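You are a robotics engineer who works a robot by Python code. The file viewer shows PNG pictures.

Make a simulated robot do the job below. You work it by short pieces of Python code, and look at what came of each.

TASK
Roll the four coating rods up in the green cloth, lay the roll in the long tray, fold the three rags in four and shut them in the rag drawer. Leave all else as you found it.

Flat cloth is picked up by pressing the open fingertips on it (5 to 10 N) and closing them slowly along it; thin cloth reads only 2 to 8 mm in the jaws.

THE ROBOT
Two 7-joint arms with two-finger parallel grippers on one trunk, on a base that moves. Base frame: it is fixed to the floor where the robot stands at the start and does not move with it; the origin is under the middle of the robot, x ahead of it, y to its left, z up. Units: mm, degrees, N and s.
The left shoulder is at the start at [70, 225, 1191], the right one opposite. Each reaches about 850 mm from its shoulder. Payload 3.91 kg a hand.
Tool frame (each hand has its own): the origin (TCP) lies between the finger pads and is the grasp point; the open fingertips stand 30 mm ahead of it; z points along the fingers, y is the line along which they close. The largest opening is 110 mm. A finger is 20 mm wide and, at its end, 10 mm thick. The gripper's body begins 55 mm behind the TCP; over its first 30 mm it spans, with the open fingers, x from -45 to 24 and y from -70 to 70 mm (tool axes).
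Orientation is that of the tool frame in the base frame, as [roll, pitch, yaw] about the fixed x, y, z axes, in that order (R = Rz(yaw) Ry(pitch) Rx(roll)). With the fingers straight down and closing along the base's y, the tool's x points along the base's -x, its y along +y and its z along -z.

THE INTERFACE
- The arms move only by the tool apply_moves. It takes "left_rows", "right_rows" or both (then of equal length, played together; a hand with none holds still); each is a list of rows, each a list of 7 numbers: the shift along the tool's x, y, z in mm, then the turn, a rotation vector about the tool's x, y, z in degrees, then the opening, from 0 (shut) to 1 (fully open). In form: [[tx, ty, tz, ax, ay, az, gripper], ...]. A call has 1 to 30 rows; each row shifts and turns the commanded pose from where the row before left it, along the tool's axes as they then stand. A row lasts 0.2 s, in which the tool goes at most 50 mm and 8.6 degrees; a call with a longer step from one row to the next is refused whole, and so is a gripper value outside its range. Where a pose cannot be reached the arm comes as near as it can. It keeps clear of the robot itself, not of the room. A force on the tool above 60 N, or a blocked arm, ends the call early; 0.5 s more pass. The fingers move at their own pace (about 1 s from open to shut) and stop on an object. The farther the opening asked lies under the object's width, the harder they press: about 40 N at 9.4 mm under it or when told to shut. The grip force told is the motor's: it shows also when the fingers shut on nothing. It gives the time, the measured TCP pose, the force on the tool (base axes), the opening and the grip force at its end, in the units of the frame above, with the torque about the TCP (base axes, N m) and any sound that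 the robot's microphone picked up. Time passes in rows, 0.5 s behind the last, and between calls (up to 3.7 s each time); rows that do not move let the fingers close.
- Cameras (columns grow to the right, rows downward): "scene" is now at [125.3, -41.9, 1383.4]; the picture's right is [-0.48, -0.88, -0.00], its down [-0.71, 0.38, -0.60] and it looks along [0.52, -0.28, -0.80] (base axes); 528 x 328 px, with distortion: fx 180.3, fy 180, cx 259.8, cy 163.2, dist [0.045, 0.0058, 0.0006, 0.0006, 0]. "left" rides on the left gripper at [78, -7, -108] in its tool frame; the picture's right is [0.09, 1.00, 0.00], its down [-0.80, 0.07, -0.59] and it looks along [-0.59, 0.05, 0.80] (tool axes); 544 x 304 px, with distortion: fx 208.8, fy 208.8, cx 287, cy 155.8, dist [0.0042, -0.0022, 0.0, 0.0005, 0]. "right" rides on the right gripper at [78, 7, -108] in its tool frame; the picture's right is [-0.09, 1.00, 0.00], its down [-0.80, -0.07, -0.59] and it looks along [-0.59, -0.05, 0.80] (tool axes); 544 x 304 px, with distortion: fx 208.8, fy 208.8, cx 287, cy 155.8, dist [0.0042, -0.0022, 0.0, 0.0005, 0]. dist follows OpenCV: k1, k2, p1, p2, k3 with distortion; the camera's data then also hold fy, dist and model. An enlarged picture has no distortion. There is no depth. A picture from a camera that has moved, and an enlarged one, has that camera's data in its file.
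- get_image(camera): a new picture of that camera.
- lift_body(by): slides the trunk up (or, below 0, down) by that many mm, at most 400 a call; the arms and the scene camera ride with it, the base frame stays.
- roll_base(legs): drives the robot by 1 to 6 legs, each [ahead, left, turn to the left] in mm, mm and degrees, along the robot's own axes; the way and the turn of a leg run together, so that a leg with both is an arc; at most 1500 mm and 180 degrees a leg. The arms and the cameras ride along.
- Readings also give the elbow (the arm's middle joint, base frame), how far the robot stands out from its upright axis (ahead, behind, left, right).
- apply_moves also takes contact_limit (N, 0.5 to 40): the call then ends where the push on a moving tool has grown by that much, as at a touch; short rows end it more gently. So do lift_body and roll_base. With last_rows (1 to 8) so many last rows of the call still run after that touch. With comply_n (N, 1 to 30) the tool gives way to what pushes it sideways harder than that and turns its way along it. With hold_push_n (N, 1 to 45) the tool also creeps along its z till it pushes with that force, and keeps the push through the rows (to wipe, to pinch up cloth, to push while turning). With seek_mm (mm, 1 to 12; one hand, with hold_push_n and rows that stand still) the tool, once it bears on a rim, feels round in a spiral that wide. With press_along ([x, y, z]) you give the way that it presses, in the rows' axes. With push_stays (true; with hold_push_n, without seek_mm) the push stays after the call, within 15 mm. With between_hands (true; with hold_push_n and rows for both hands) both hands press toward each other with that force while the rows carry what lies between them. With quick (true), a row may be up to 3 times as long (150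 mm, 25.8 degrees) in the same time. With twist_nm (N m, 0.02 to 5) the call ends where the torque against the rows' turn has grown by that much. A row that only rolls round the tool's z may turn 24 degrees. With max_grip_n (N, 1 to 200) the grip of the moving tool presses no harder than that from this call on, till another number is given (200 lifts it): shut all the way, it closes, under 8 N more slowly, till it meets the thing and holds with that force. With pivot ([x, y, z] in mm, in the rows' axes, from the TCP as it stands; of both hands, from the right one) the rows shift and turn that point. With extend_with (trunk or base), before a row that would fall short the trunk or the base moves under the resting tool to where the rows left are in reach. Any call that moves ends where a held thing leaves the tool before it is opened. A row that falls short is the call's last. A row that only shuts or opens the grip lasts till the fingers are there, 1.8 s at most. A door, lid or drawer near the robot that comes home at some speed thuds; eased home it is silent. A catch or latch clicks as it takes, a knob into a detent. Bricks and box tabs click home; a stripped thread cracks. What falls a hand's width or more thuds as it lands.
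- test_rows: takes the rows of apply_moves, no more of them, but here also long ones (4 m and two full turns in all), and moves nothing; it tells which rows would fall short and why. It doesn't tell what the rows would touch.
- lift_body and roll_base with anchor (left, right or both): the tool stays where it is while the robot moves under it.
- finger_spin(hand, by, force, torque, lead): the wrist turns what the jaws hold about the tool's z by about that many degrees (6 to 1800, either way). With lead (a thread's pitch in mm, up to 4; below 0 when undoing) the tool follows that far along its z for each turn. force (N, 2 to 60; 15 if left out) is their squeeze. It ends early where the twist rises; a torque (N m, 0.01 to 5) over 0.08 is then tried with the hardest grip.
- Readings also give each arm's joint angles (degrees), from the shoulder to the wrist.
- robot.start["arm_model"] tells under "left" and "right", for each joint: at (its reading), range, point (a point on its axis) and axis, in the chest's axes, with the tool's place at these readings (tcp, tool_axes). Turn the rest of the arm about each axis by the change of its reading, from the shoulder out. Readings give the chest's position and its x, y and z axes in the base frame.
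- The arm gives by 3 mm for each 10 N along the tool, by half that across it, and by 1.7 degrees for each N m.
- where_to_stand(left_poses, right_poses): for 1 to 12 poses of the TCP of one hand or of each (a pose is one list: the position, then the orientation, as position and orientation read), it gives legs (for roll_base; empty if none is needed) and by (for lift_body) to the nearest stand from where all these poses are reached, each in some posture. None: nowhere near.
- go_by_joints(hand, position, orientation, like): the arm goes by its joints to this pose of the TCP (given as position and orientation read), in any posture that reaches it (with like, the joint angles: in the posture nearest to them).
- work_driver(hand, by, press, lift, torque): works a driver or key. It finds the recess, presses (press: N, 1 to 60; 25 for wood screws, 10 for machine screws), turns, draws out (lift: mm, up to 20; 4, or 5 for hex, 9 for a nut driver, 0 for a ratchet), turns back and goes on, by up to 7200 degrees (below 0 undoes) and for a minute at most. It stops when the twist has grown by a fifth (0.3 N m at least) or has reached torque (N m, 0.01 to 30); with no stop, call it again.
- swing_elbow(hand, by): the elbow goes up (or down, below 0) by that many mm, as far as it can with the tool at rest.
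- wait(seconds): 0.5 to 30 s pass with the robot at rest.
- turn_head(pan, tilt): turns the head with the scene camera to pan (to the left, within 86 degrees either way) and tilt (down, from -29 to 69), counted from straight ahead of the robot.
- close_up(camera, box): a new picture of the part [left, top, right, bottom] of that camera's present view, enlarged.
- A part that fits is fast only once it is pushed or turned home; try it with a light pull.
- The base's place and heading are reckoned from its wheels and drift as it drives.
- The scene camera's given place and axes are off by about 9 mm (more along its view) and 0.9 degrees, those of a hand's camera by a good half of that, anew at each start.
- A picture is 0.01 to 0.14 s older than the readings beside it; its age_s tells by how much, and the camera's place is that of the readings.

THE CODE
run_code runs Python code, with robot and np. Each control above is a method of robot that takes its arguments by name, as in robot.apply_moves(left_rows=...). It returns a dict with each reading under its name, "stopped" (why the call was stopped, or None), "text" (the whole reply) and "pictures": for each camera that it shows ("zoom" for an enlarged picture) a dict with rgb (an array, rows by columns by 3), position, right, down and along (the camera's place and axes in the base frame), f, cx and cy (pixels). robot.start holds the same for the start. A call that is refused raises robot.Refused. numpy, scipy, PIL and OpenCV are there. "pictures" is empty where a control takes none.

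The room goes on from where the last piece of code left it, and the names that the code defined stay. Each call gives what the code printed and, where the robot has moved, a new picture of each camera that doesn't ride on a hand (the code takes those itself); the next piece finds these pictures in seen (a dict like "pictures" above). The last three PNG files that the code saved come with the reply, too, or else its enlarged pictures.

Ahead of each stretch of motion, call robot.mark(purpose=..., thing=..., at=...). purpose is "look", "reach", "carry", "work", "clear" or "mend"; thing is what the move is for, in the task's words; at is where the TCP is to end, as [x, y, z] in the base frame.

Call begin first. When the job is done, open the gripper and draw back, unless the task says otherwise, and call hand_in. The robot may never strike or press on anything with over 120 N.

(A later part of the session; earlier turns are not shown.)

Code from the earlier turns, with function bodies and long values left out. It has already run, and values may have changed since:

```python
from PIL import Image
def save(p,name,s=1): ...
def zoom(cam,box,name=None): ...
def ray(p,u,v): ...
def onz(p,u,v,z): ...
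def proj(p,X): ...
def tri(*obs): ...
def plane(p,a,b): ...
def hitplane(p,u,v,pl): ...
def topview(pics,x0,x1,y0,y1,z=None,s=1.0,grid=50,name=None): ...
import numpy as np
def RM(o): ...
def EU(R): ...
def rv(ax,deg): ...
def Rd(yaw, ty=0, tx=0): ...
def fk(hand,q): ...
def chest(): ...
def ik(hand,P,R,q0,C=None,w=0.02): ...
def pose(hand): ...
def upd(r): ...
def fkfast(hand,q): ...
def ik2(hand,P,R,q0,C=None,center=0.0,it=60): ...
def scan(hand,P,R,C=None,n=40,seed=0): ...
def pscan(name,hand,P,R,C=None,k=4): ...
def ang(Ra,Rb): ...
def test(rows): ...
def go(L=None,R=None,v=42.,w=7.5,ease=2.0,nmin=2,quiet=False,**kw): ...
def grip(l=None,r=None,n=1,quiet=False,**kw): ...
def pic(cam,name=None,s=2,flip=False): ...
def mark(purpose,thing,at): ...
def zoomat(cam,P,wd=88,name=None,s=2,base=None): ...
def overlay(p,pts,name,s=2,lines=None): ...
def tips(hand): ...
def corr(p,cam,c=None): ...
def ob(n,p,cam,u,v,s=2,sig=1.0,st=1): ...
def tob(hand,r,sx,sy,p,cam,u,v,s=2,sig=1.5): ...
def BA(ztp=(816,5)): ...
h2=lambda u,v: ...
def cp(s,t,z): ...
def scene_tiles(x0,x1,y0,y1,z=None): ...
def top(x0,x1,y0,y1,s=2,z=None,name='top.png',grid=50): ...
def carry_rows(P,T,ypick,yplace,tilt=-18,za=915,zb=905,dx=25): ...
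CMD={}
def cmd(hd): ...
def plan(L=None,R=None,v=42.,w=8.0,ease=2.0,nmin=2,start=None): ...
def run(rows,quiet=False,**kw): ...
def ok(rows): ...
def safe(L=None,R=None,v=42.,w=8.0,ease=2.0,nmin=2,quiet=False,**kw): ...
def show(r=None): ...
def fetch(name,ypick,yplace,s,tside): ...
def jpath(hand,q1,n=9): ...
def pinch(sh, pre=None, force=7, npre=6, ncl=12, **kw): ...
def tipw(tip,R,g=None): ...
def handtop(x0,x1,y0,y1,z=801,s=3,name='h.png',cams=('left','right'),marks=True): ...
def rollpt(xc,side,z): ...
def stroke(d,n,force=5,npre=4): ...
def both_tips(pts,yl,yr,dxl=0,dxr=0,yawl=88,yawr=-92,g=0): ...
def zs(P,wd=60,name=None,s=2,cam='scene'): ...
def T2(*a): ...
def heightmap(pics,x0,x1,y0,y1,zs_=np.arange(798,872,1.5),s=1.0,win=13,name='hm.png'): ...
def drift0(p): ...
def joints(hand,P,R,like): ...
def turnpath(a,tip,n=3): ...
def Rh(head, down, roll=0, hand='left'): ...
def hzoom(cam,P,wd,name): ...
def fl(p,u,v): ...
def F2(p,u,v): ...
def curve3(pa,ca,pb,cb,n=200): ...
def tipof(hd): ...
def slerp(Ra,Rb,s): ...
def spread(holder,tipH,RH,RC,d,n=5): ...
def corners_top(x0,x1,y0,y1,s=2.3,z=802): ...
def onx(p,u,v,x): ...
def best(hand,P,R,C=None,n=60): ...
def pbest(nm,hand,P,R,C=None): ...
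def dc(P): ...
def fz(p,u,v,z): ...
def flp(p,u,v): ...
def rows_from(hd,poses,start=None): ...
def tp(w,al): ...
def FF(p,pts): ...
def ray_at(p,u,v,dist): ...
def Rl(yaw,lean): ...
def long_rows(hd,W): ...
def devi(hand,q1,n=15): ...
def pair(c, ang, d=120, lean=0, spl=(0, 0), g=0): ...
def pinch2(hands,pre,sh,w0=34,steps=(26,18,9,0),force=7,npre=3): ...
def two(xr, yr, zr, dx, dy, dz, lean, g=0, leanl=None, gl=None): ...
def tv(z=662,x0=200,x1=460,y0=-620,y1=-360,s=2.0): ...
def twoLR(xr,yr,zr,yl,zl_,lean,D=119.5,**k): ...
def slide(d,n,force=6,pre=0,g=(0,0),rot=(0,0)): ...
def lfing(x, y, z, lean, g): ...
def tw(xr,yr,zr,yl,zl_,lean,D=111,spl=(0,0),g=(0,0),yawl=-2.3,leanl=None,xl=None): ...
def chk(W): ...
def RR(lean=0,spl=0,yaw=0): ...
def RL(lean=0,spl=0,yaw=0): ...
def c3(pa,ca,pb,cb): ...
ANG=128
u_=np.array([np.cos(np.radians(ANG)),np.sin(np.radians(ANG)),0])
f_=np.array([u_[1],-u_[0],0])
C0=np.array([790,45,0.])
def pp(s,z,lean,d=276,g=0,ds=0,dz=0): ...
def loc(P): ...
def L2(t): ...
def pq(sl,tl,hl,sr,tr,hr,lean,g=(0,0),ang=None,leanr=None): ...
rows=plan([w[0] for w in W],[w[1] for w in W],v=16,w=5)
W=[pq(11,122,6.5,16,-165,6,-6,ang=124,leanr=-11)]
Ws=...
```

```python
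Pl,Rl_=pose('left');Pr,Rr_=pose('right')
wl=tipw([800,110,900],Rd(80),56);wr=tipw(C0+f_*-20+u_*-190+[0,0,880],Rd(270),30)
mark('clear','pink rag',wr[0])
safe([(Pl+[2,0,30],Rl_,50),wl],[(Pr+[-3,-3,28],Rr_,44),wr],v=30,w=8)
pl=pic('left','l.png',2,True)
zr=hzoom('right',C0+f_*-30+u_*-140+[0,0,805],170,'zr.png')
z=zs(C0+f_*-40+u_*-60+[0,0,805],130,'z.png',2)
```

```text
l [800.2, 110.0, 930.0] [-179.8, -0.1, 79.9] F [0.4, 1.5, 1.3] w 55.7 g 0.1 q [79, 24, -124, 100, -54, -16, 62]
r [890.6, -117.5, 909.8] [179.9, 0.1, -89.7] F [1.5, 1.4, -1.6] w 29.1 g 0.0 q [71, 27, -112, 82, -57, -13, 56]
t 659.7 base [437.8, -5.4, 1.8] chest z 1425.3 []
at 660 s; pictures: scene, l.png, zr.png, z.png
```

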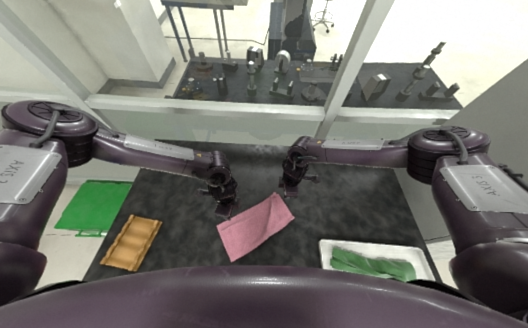

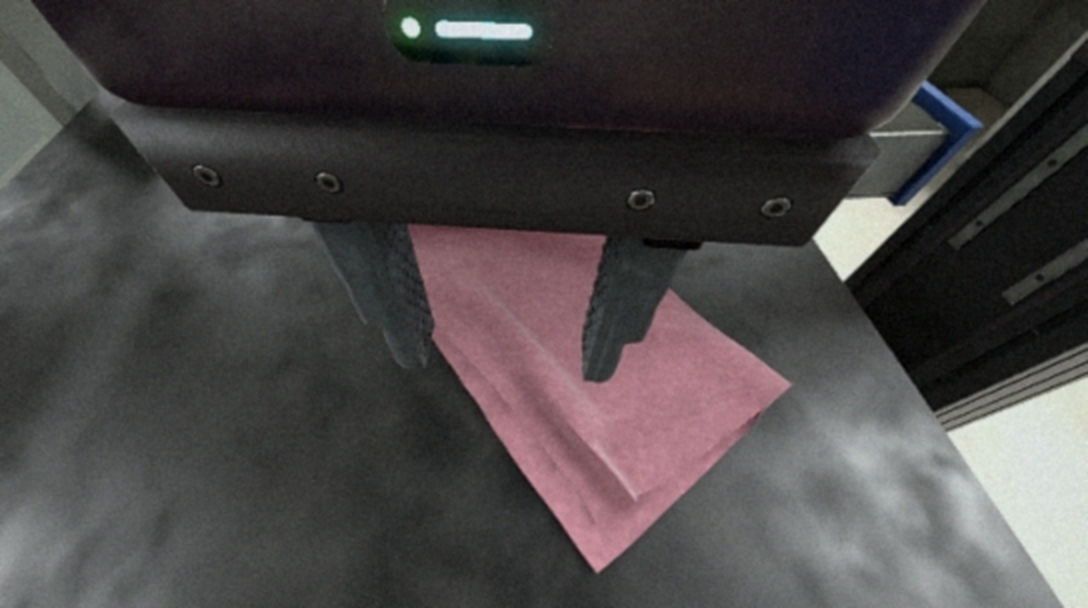

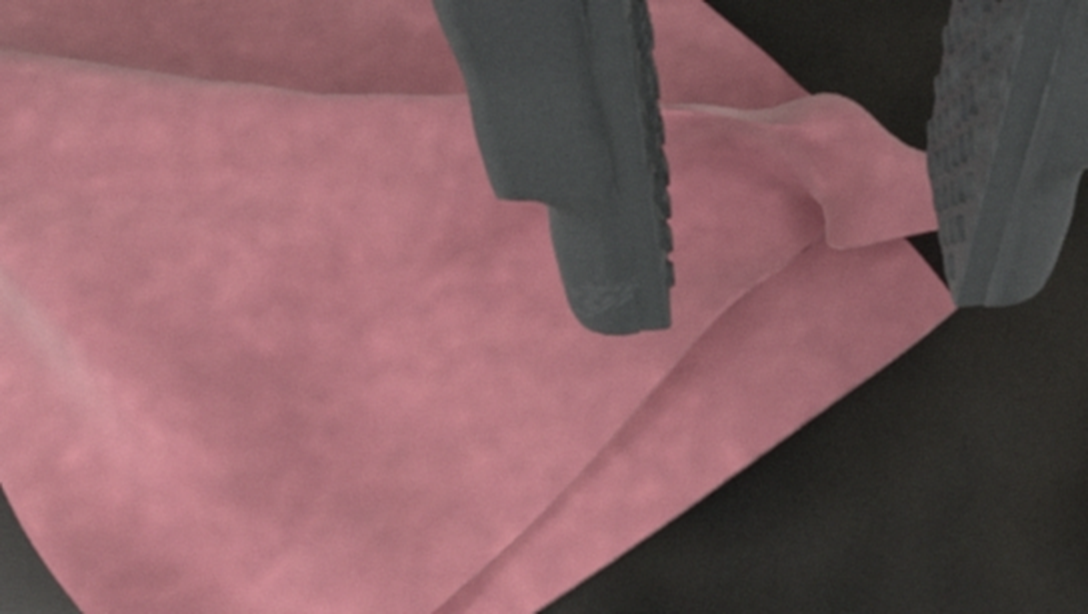

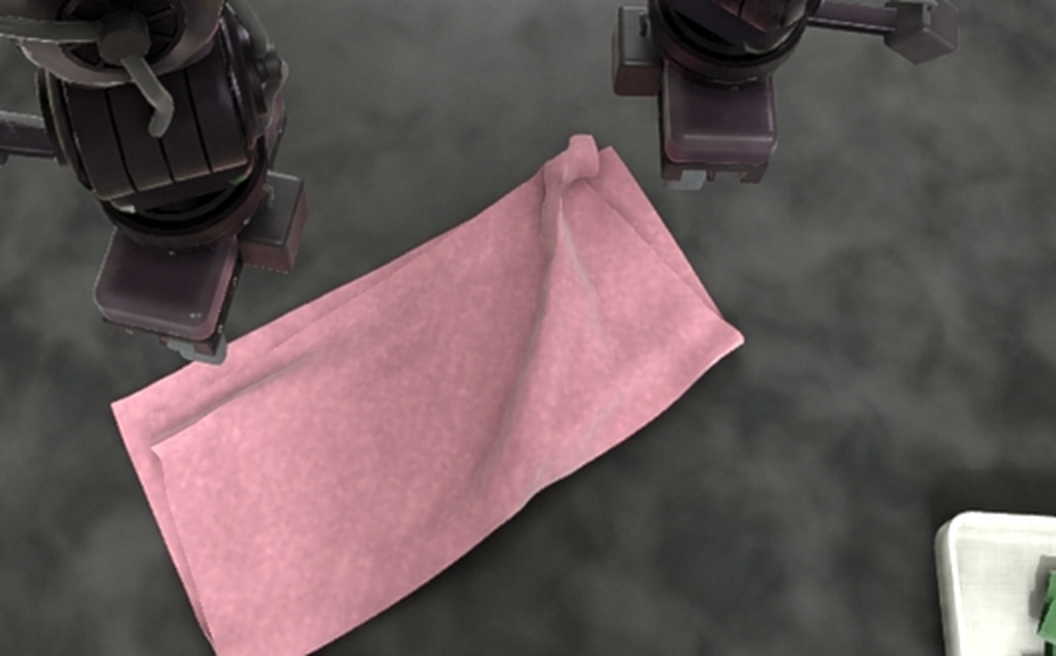

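```python
pr=pic('right','r.png',2,True)
a=topview([z],740,940,-180,20,z=802,s=3,grid=20);b=topview([pr],740,940,-180,20,z=802,s=3,grid=20)
Image.fromarray(np.hstack([a,b])).save('t.png')
Cc=fz(zr,957,310,801);print('C',Cc,onz(z,*h2(610,146),801))
print('crease corner',onz(z,*h2(744,341),804),'D',onz(z,*h2(111,405),801),fz(pl,597,572,801),'left crease',fz(pl,791,385,803))
```

```text
C [921.5 -88.7 801. ] [922.1 -88.5 801. ]
crease corner [ 809.7 -159.1  804. ] D [763.7 179.9 801. ] [765.7 179.4 801. ] left crease [629.5  96.4 803. ]
at 660 s; pictures: r.png, t.png
```

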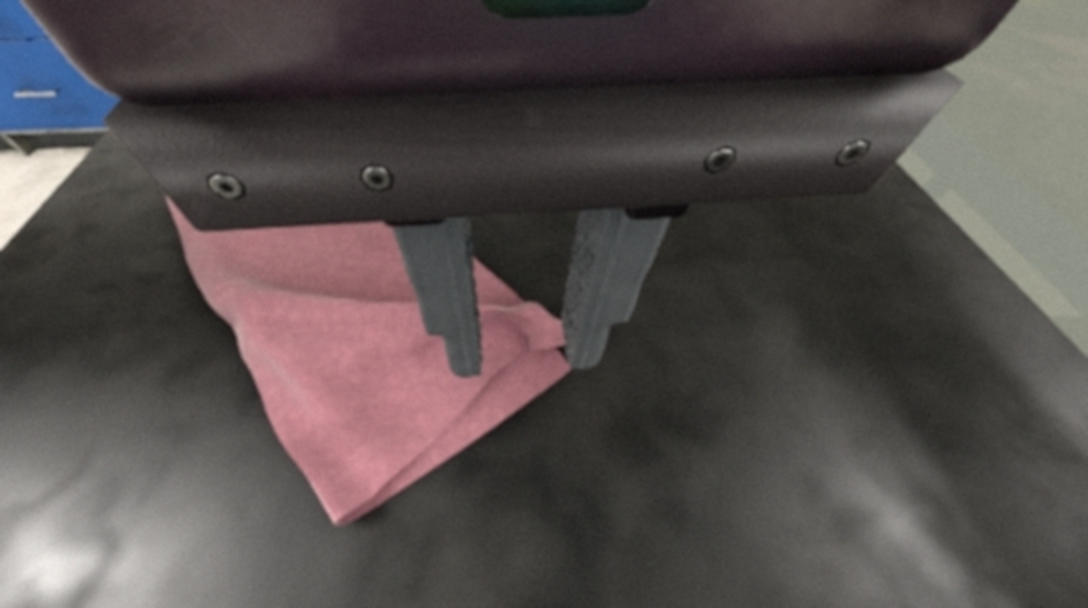

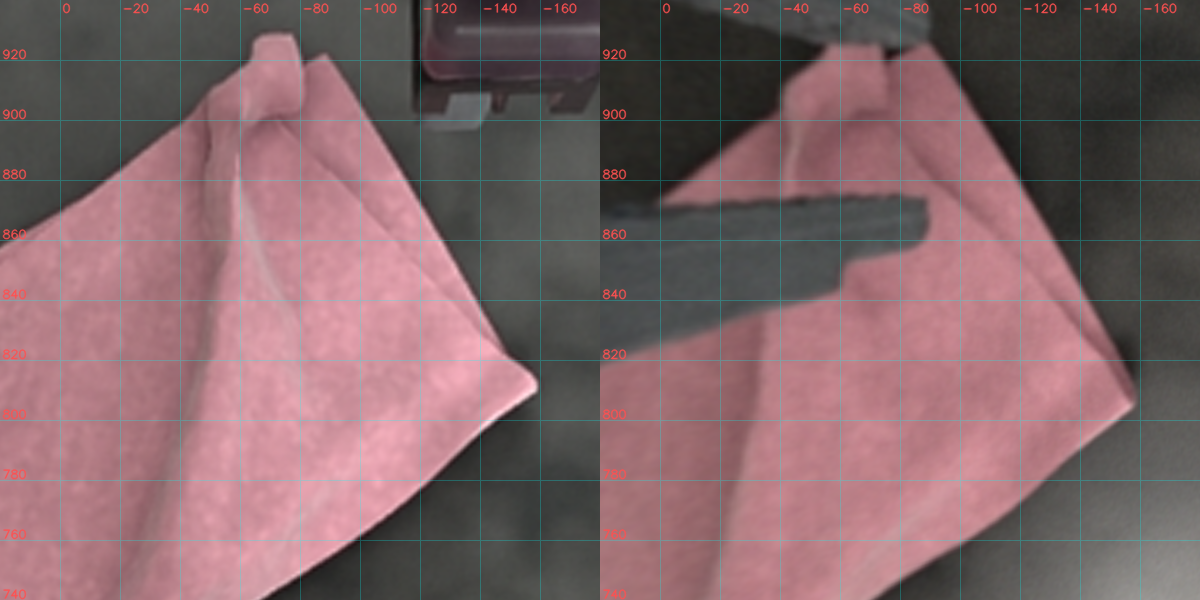

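```python
wl=tipw([832,40,808],Rd(80),40);wr=tipw([868,-86,811],Rd(265),0)
mark('work','pink rag',wr[0]+[-12,-30,-8])
safe([tipw([828,50,835],Rd(80),44),wl],[tipw([872,-92,838],Rd(266),8),wr],v=24,w=6,quiet=True)
P,R=pose('right');dl=R.T@np.array([-11,-28,0.])/6
run({'left_rows':[[0,0,0,0,0,0,40/110]]*11,'right_rows':[[0,0,0,0,0,0,0.]]*5+[[*map(float,dl),0,0,0,0.]]*6},hold_push_n=6)
CMD.clear()
pr=pic('right','r.png',2,True)
pl=pic('left','l.png',2,True)
z=zs([850,-60,805],110,'z.png',2)
```

```text
l [832.0, 39.1, 832.5] [180.0, 0.1, 80.0] F [0.9, -0.2, 5.6] w 39.5 g 0.2 q [65, 5, -125, 69, -47, -11, 55]
r [857.1, -111.4, 832.3] [180.0, 0.5, -95.0] F [-0.1, 5.8, 5.2] w 0.0 g 28.9 q [61, 23, -115, 74, -48, -16, 58]
t 664.5 base [437.8, -5.4, 1.8] chest z 1425.8 []
at 665 s; pictures: scene, r.png, l.png, z.png
```

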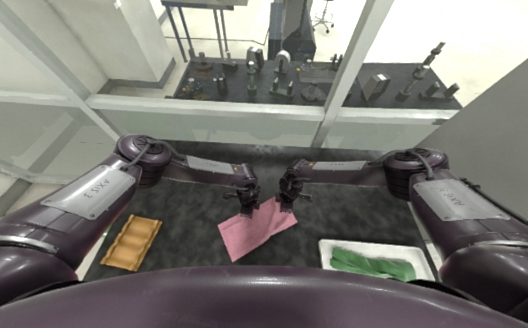

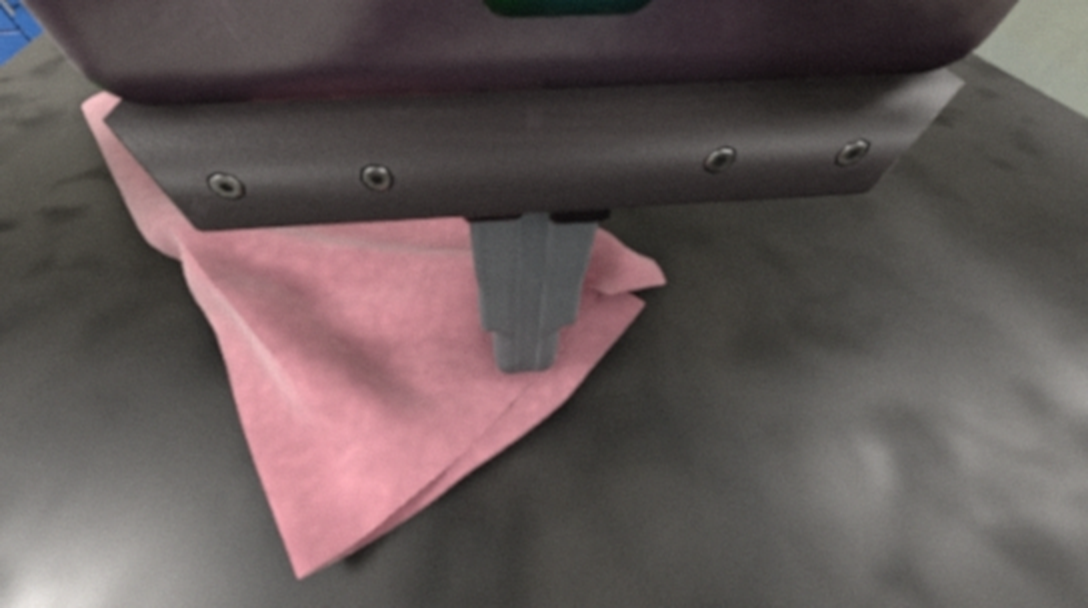

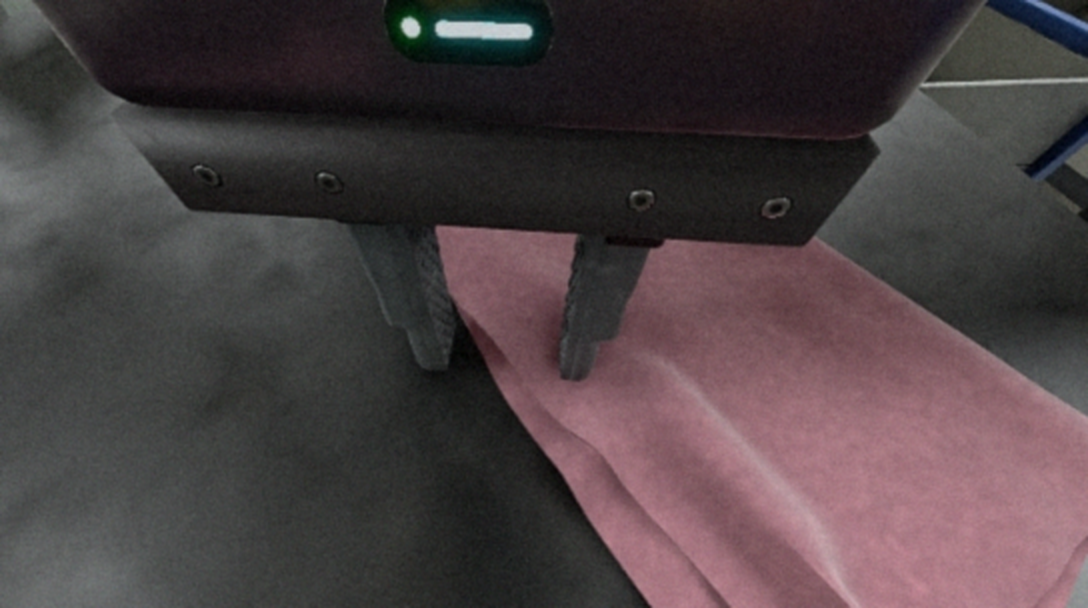

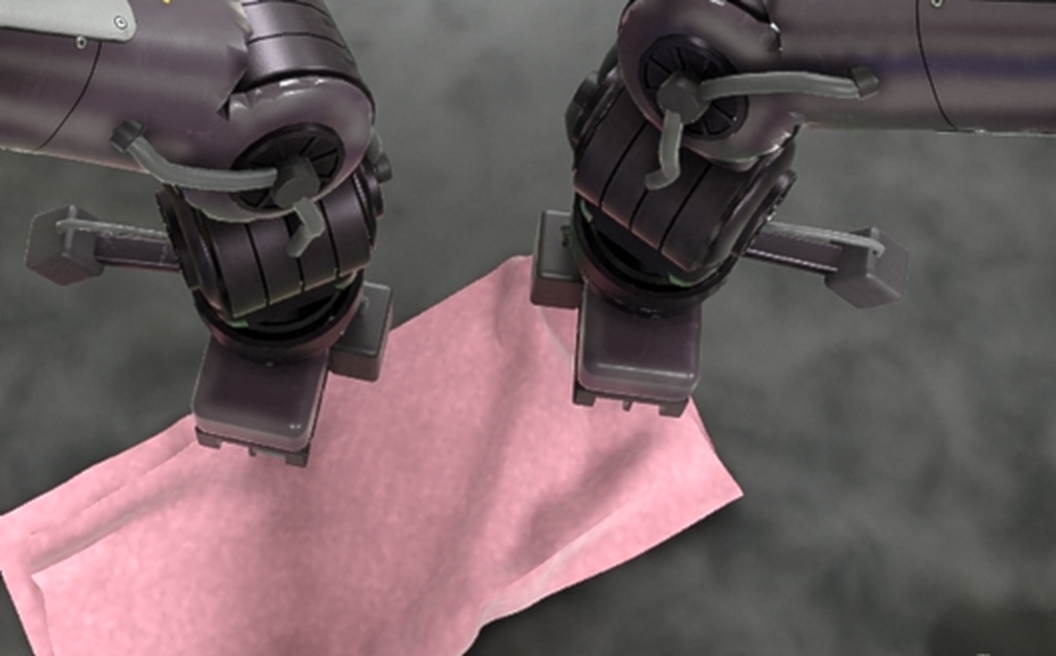

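```python
Pl,Rl_=pose('left');Pr,Rr_=pose('right')
wl=tipw([850,30,885],Rd(55),48);wr=tipw([850,-160,880],Rd(240),40)
mark('clear','pink rag',wr[0])
safe([(Pl+[0,0,20],Rl_,42),wl],[(Pr+[0,2,20],Rr_,10),wr],v=26,w=8)
pr=pic('right','r.png',2,True)
pl=pic('left',None,2,True)
z=zs([840,-70,805],120,'z.png',2)
a=topview([z],740,940,-200,20,z=802,s=3,grid=20);b=topview([pr],740,940,-200,20,z=802,s=3,grid=20)
Image.fromarray(np.hstack([a,b])).save('t.png')
```

```text
l [849.9, 30.5, 913.6] [-179.9, 0.1, 55.2] F [-1.1, 1.9, 1.4] w 47.7 g 0.0 q [79, 6, -126, 82, -52, -6, 40]
r [849.6, -163.2, 907.5] [-179.8, -0.2, -120.0] F [2.8, 1.8, -1.4] w 41.0 g 0.0 q [66, 38, -107, 92, -58, -20, 83]
t 666.8 base [437.8, -5.4, 1.8] chest z 1425.0 []
at 667 s; pictures: scene, r.png, z.png, t.png
```

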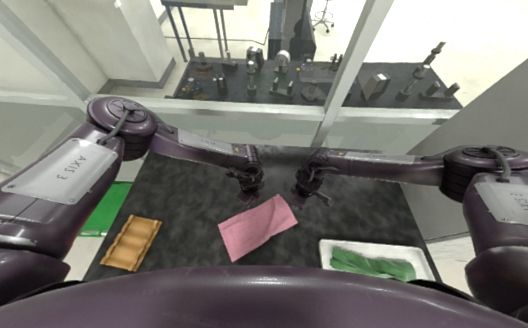

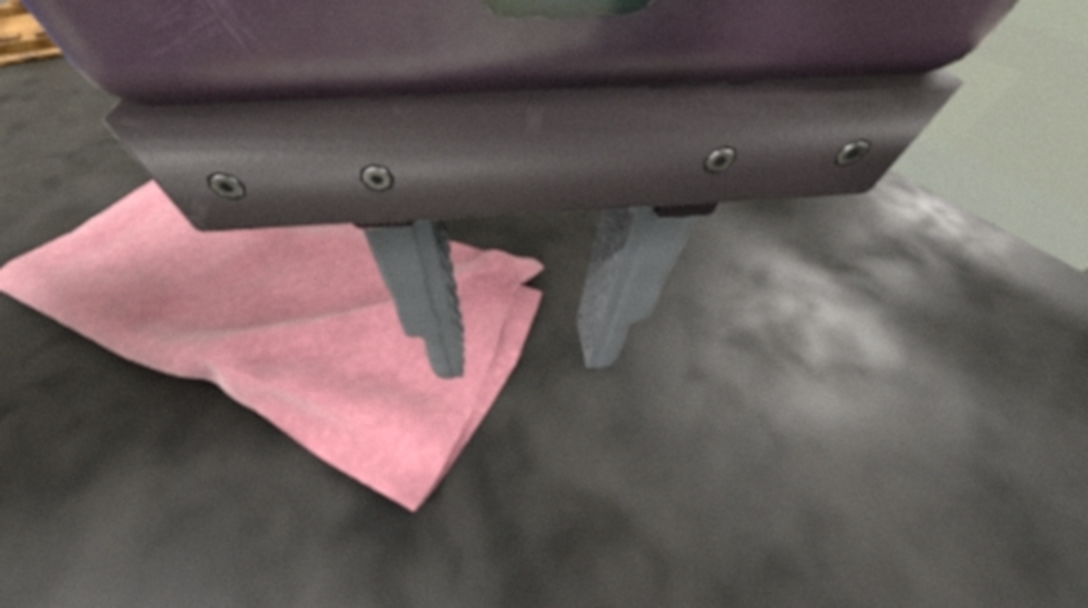

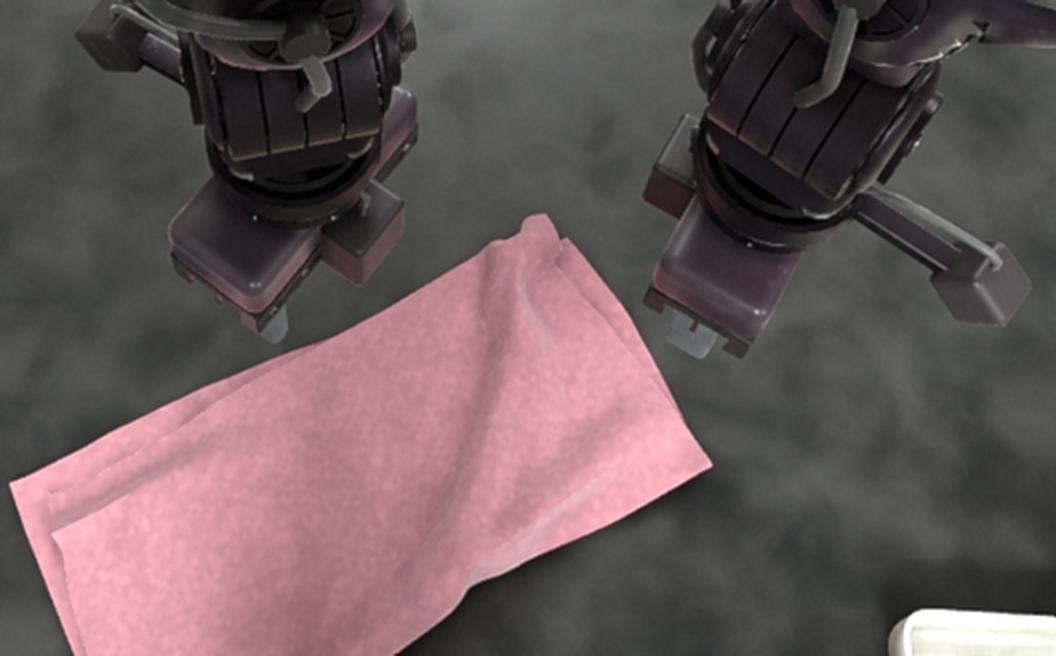

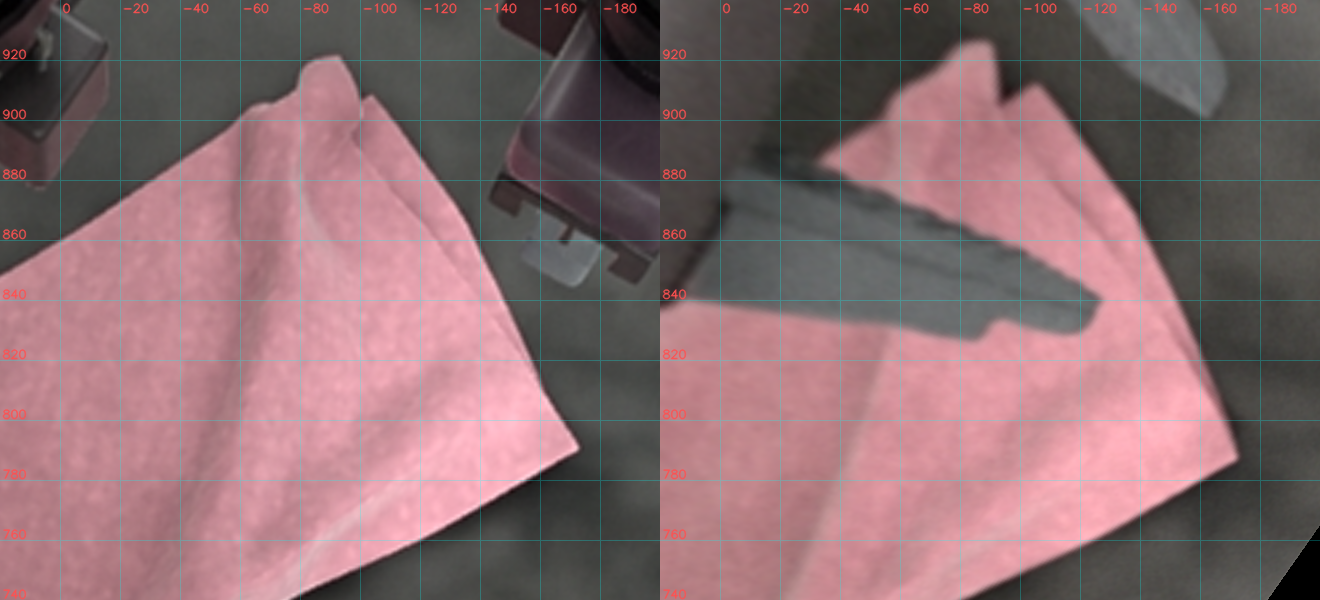

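```python
Cc=np.array([909.5,-104.5,0]);a_=np.array([-.5,.866,0]);b_=np.array([-.866,-.5,0])
def pe(h,g=(46,46),lean=(-1.6,0),spl=(2,2),al=32,ar=32,bl=19,br=126):
    ang=30;u=-b_;v=a_
    Lr=rv(u,-lean[0])@rv(v,spl[0])@Rd(ang);Rr=rv(u,-lean[1])@rv(v,-spl[1])@Rd(ang+180)
    return tipw(Cc+a_*al+b_*bl+[0,0,800+h],Lr,g[0]),tipw(Cc+a_*ar+b_*br+[0,0,800+h],Rr,g[1])
for sp in [(0,0),(0,3),(3,3),(0,6)]:
    print(sp);chk([pe(95,spl=sp),pe(3,spl=sp)])
```

```text
(0, 0)
0 every row is in reach
1 left hand would fall short: row 2 (row 2: the arm would meet the robot's body; short by 46.0 mm and 0.0 degrees; the last pose is in reach with the trunk moved by -350.0 mm; with extend_with the robot looks for a place from which the rows are in reach)
(0, 3)
0 every row is in reach
1 left hand would fall short: row 2 (row 2: the arm would meet the robot's body; short by 58.0 mm and 0.0 degrees; the last pose is in reach with the trunk moved by -350.0 mm; with extend_with the robot looks for a place from which the rows are in reach)
(3, 3)
0 every row is in reach
1 left hand would fall short: row 2 (row 2: the arm would meet the robot's body; short by 61.0 mm and 0.0 degrees; the last pose is in reach with the trunk moved by -50.0 mm; with extend_with the robot looks for a place from which the rows are in reach)
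(0, 6)
0 every row is in reach
1 left hand would fall short: row 2 (row 2: the arm would meet the robot's body; short by 58.0 mm and 0.0 degrees; the last pose is in reach with the trunk moved by -350.0 mm; with extend_with the robot looks for a place from which the rows are in reach)
at 667 s; pictures: scene
```

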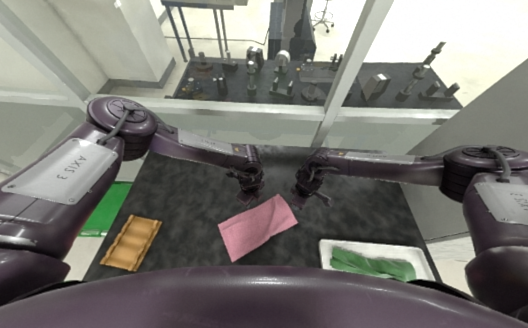

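```python
sp=(2,3)
chk([pe(116,spl=sp),pe(92,spl=sp)])
w=pe(116,spl=sp)
mark('reach','pink rag',pe(2,spl=sp)[1][0])
safe([w[0]],[w[1]],v=26,w=7)
r=robot.lift_body(by=-95);upd(r);CMD.clear();show()
print(tipof('left'),tipof('right'))
zl=hzoom('left',Cc+a_*30+b_*19+[0,0,803],120,'zl.png');zr=hzoom('right',Cc+a_*30+b_*126+[0,0,803],120,'zr.png')
```

```text
0 every row is in reach
1 every row is in reach
l [878.3, -85.9, 945.2] [-178.2, 1.9, 29.9] F [-0.1, 1.3, 1.6] w 47.7 g 0.0 q [78, -16, -123, 57, -60, 8, 15]
r [782.7, -142.6, 944.2] [-179.8, 2.8, -149.8] F [0.5, 0.2, -1.7] w 44.1 g 0.1 q [61, 45, -101, 110, -63, -32, 122]
t 669.3 base [437.8, -5.4, 1.8] chest z 1425.1 []
l [878.5, -86.0, 851.0] [-178.2, 1.9, 29.9] F [0.3, 1.7, 1.8] w 47.7 g 0.0 q [78, -15, -122, 57, -60, 8, 15]
r [783.2, -142.4, 849.3] [-179.8, 2.8, -149.8] F [1.1, 0.0, -0.3] w 44.1 g 0.0 q [62, 44, -102, 110, -63, -32, 122]
t 671.0 base [437.8, -5.4, 1.8] chest z 1330.2 []
[877.2 -85.7 821. ] [ 784.5 -141.8  819.3]
at 671 s; pictures: scene, zl.png, zr.png
```

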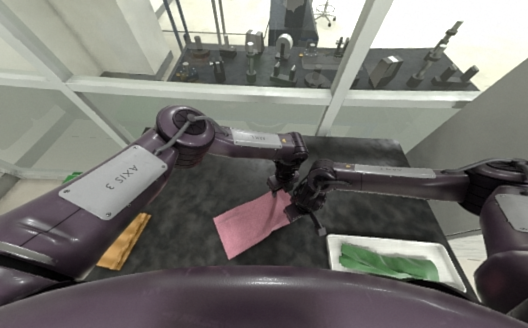

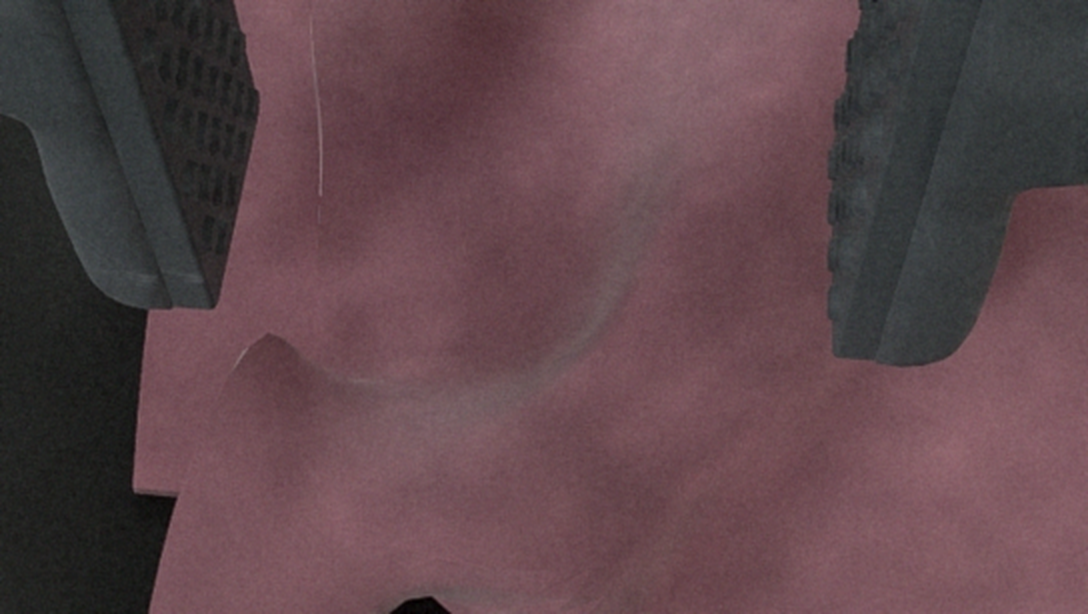

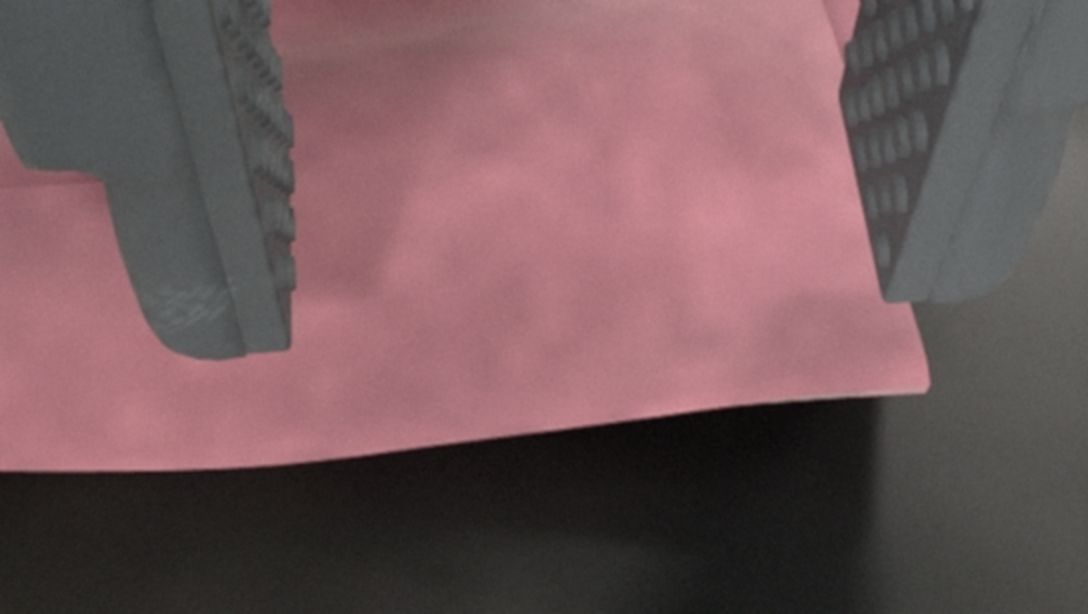

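```python
def ab(P): 
    P=np.array(P)-Cc;return np.array([P@a_,P@b_,P[2]]).round(1)
print('bottom edge',[ab(fz(zl,*q,801.5)) for q in [(134,490),(140,400),(148,315)]])
print('top edge',[ab(fz(zl,*q,803.5)) for q in [(320,195),(318,100),(311,20),(320,280)]],[ab(fz(zl,*q,809)) for q in [(268,335),(232,375),(180,495)]])
print('right: corner',ab(fz(zr,929,390,806)),ab(fz(zr,929,390,811)),'end edge',[ab(fz(zr,*q,805)) for q in [(910,303),(845,70)]],'crease',[ab(fz(zr,*q,804)) for q in [(700,408),(400,455),(200,468)]])
print(ab(tipof('left')),ab(tipof('right')))
o1,d1=ray(zr,*h2(*F2(zr,929,390)[1:]))
print(ab(T2(F2(zr,929,390),(z,711,465))[0]))
```

```text
bottom edge [array([ -0. ,   0.8, 801.5]), array([ -1.3,   9. , 801.5]), array([ -2.4,  17.4, 801.5])]
top edge [array([ 11.4,  30.4, 803.5]), array([  9.4,  41.1, 803.5]), array([  7.1,  50.7, 803.5]), array([ 12.8,  21.4, 803.5])] [array([ 10.1,  12.7, 809. ]), array([  7.8,   8.6, 809. ]), array([  5.6,  -2.3, 809. ])]
right: corner [  2.1 137.8 806. ] [  3.4 140.3 811. ] end edge [array([  1.7, 129.1, 805. ]), array([  2.6, 103.9, 805. ])] crease [array([ 21. , 136.9, 804. ]), array([ 46.1, 139. , 804. ]), array([ 62.5, 138.8, 804. ])]
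[ 32.5  18.6 821. ] [ 30.2 126.9 819.3]
[  1.9 137.5 805.4]
at 671 s; pictures: none, as the robot has not moved
```

```python
w=pe(7,g=(46,42),spl=(2,3),al=32,ar=37,bl=20,br=127)
mark('reach','pink rag',w[1][0]-[0,0,5])
safe([w[0]],[w[1]],v=8,w=5,quiet=True)
rows={}
for hd,w0,steps in (('left',46,(36,25,13,0)),('right',42,(32,22,11,0))):
    P,R=pose(hd);dl=R.T@(a_*3.0)
    rows[hd+'_rows']=[[0,0,0,0,0,0,w0/110]]*5+[[*map(float,dl),0,0,0,g/110] for g in steps]+[[0,0,0,0,0,0,0.]]*4
run(rows,hold_push_n=10)
CMD.clear()
zl=hzoom('left',tipof('left'),110,'zl.png');zr=hzoom('right',tipof('right'),110,'zr.png')
```

```text
l [871.2, -76.7, 832.7] [-178.7, 1.7, 30.3] F [1.0, 0.5, 10.0] w 4.2 g 27.5 q [76, -14, -123, 58, -58, 5, 15]
r [774.5, -125.2, 832.4] [180.0, 3.1, -150.0] F [2.8, -0.5, 10.0] w 4.6 g 10.0 q [59, 41, -102, 108, -61, -34, 122]
t 676.6 base [437.8, -5.4, 1.8] chest z 1330.3 []
at 677 s; pictures: scene, zl.png, zr.png
```

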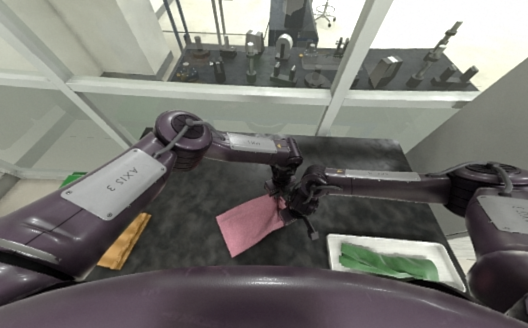

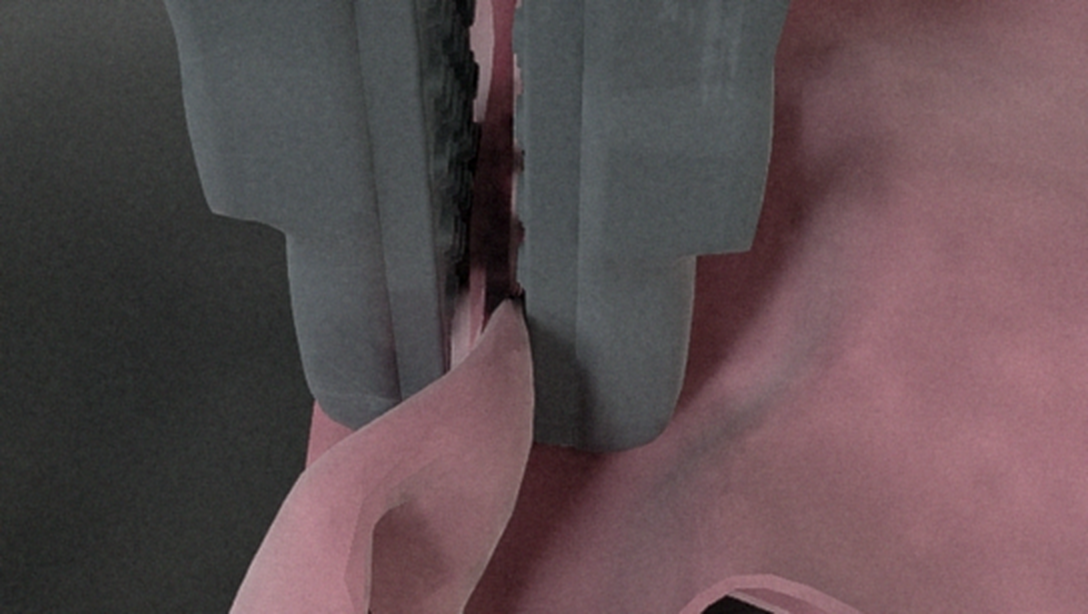

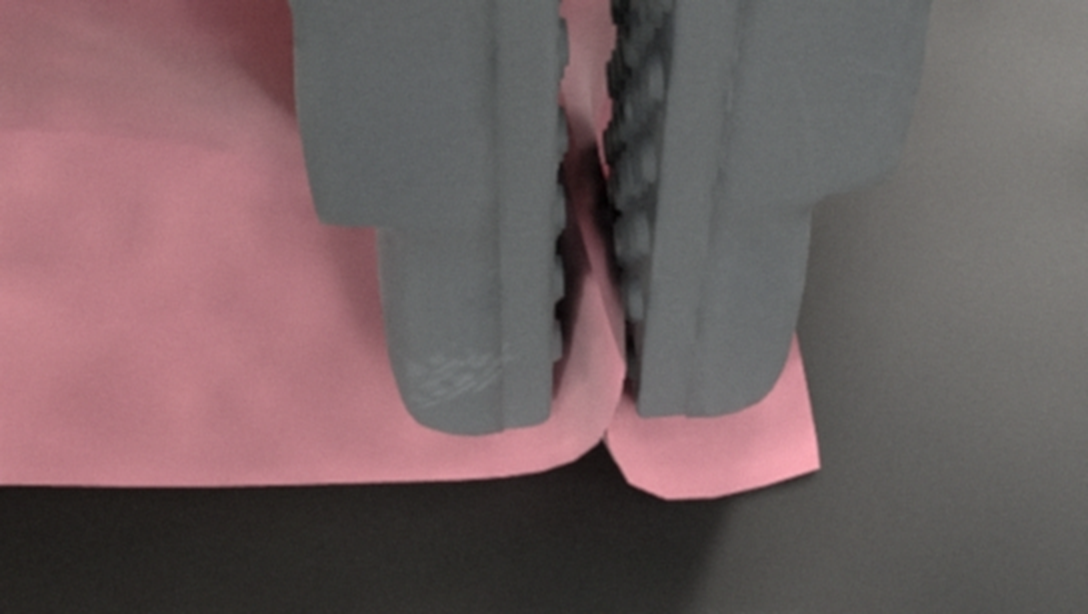

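```python
tl,tr=tipof('left'),tipof('right');print(np.linalg.norm(tl-tr),ab(tl),ab(tr))
Dp=float(np.linalg.norm(tl-tr));mid=(tl+tr)/2
W=[pair(mid+a_*4+[0,0,25],28,Dp,lean=0,spl=(3,3)),pair(mid+a_*22+[0,0,85],32,Dp+1,lean=6,spl=(5,4))]
mark('carry','pink rag',W[-1][1][0])
safe([w[0] for w in W],[w[1] for w in W],v=18,w=5)
pl=pic('left','l.png',2,True)
zl=hzoom('left',tipof('left')+a_*20+[0,0,-40],170,'zl.png')
pr=pic('right','r.png',2,True)
```

```text
105.63172803122147 [ 43.9  20.2 802.7] [ 49.6 125.6 802.4]
l [857.5, -48.6, 913.9] [174.3, 5.0, 31.5] F [-0.6, 2.4, 0.8] w 4.2 g 27.3 q [86, 4, -114, 86, -58, 0, 21]
r [762.9, -108.8, 913.6] [-174.3, 4.1, -147.7] F [-0.4, -0.2, -2.7] w 4.4 g 9.5 q [73, 35, -106, 121, -77, -32, 146]
t 678.8 base [437.8, -5.4, 1.8] chest z 1330.6 []
at 679 s; pictures: scene, l.png, zl.png, r.png
```

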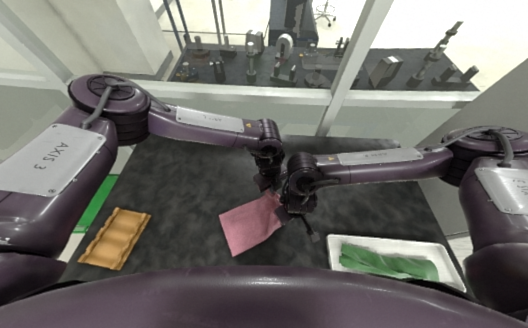

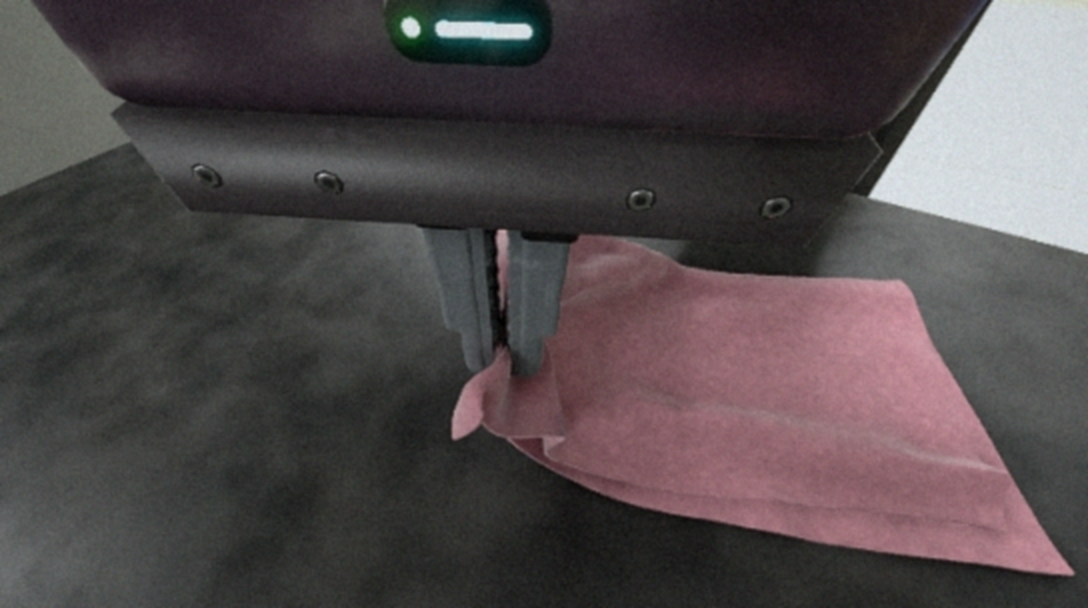

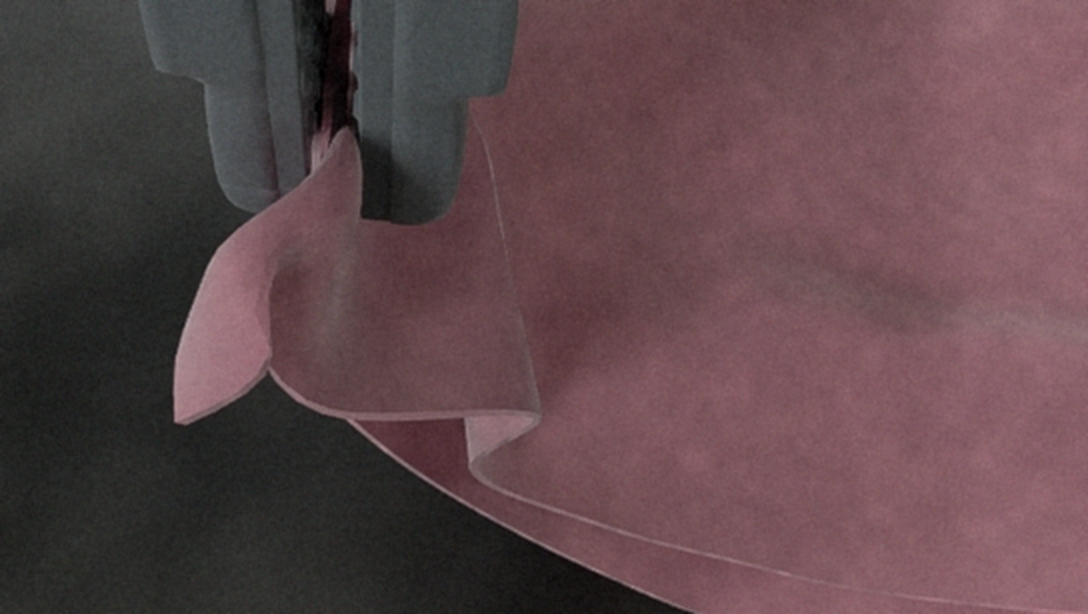

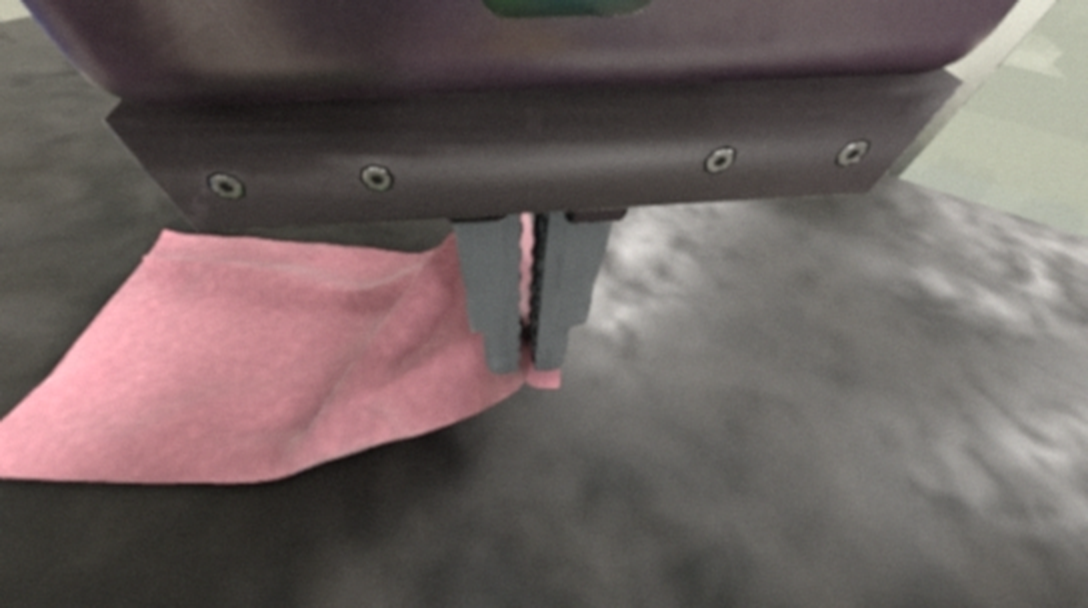

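```python
for xc,le in [(830,30),(850,30)]:
    W=[pair([790,-25,980],42,Dp+2,lean=12,spl=(6,5)),pair([795,0,1070],62,Dp+2,lean=20,spl=(6,5)),pair([xc,8,1120],91.8,Dp+2,lean=le,spl=(6,5))]
    rows=plan([w[0] for w in W],[w[1] for w in W],v=26,w=6);print(xc,ok(rows),len(rows['left_rows']))
```

```text
830 True 16
850 True 16
at 679 s; pictures: scene
```

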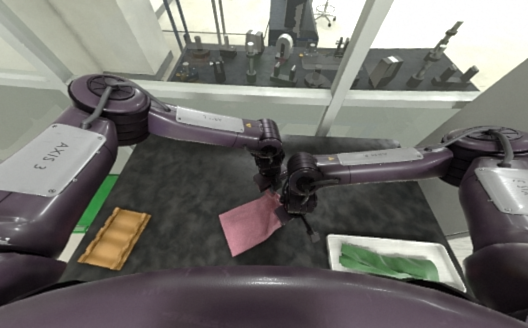

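```python
W=[pair([788,-22,980],38,Dp+2,lean=12,spl=(6,5)),pair([785,5,1075],52,Dp+2,lean=20,spl=(6,5)),pair([835,8,1122],91.8,Dp+2,lean=30,spl=(6,5))]
mark('carry','pink rag',W[-1][1][0])
safe([w[0] for w in W],[w[1] for w in W],v=24,w=5)
pl=pic('left','l.png',2,True)
pr=pic('right','r.png',2,True)
z=zs([835,8,980],130,'z.png',2)
```

```text
l [819.8, 64.6, 1145.9] [150.3, 5.0, 89.0] F [-0.3, 0.6, 0.4] w 4.0 g 27.8 q [123, 26, -106, 138, -72, -10, 109]
r [821.7, -48.5, 1145.5] [-149.9, 4.3, -85.7] F [1.6, 1.2, -2.3] w 4.2 g 8.1 q [132, 23, -113, 140, -65, -8, 112]
t 683.8 base [437.8, -5.4, 1.8] chest z 1331.2 []
at 684 s; pictures: scene, l.png, r.png, z.png
```

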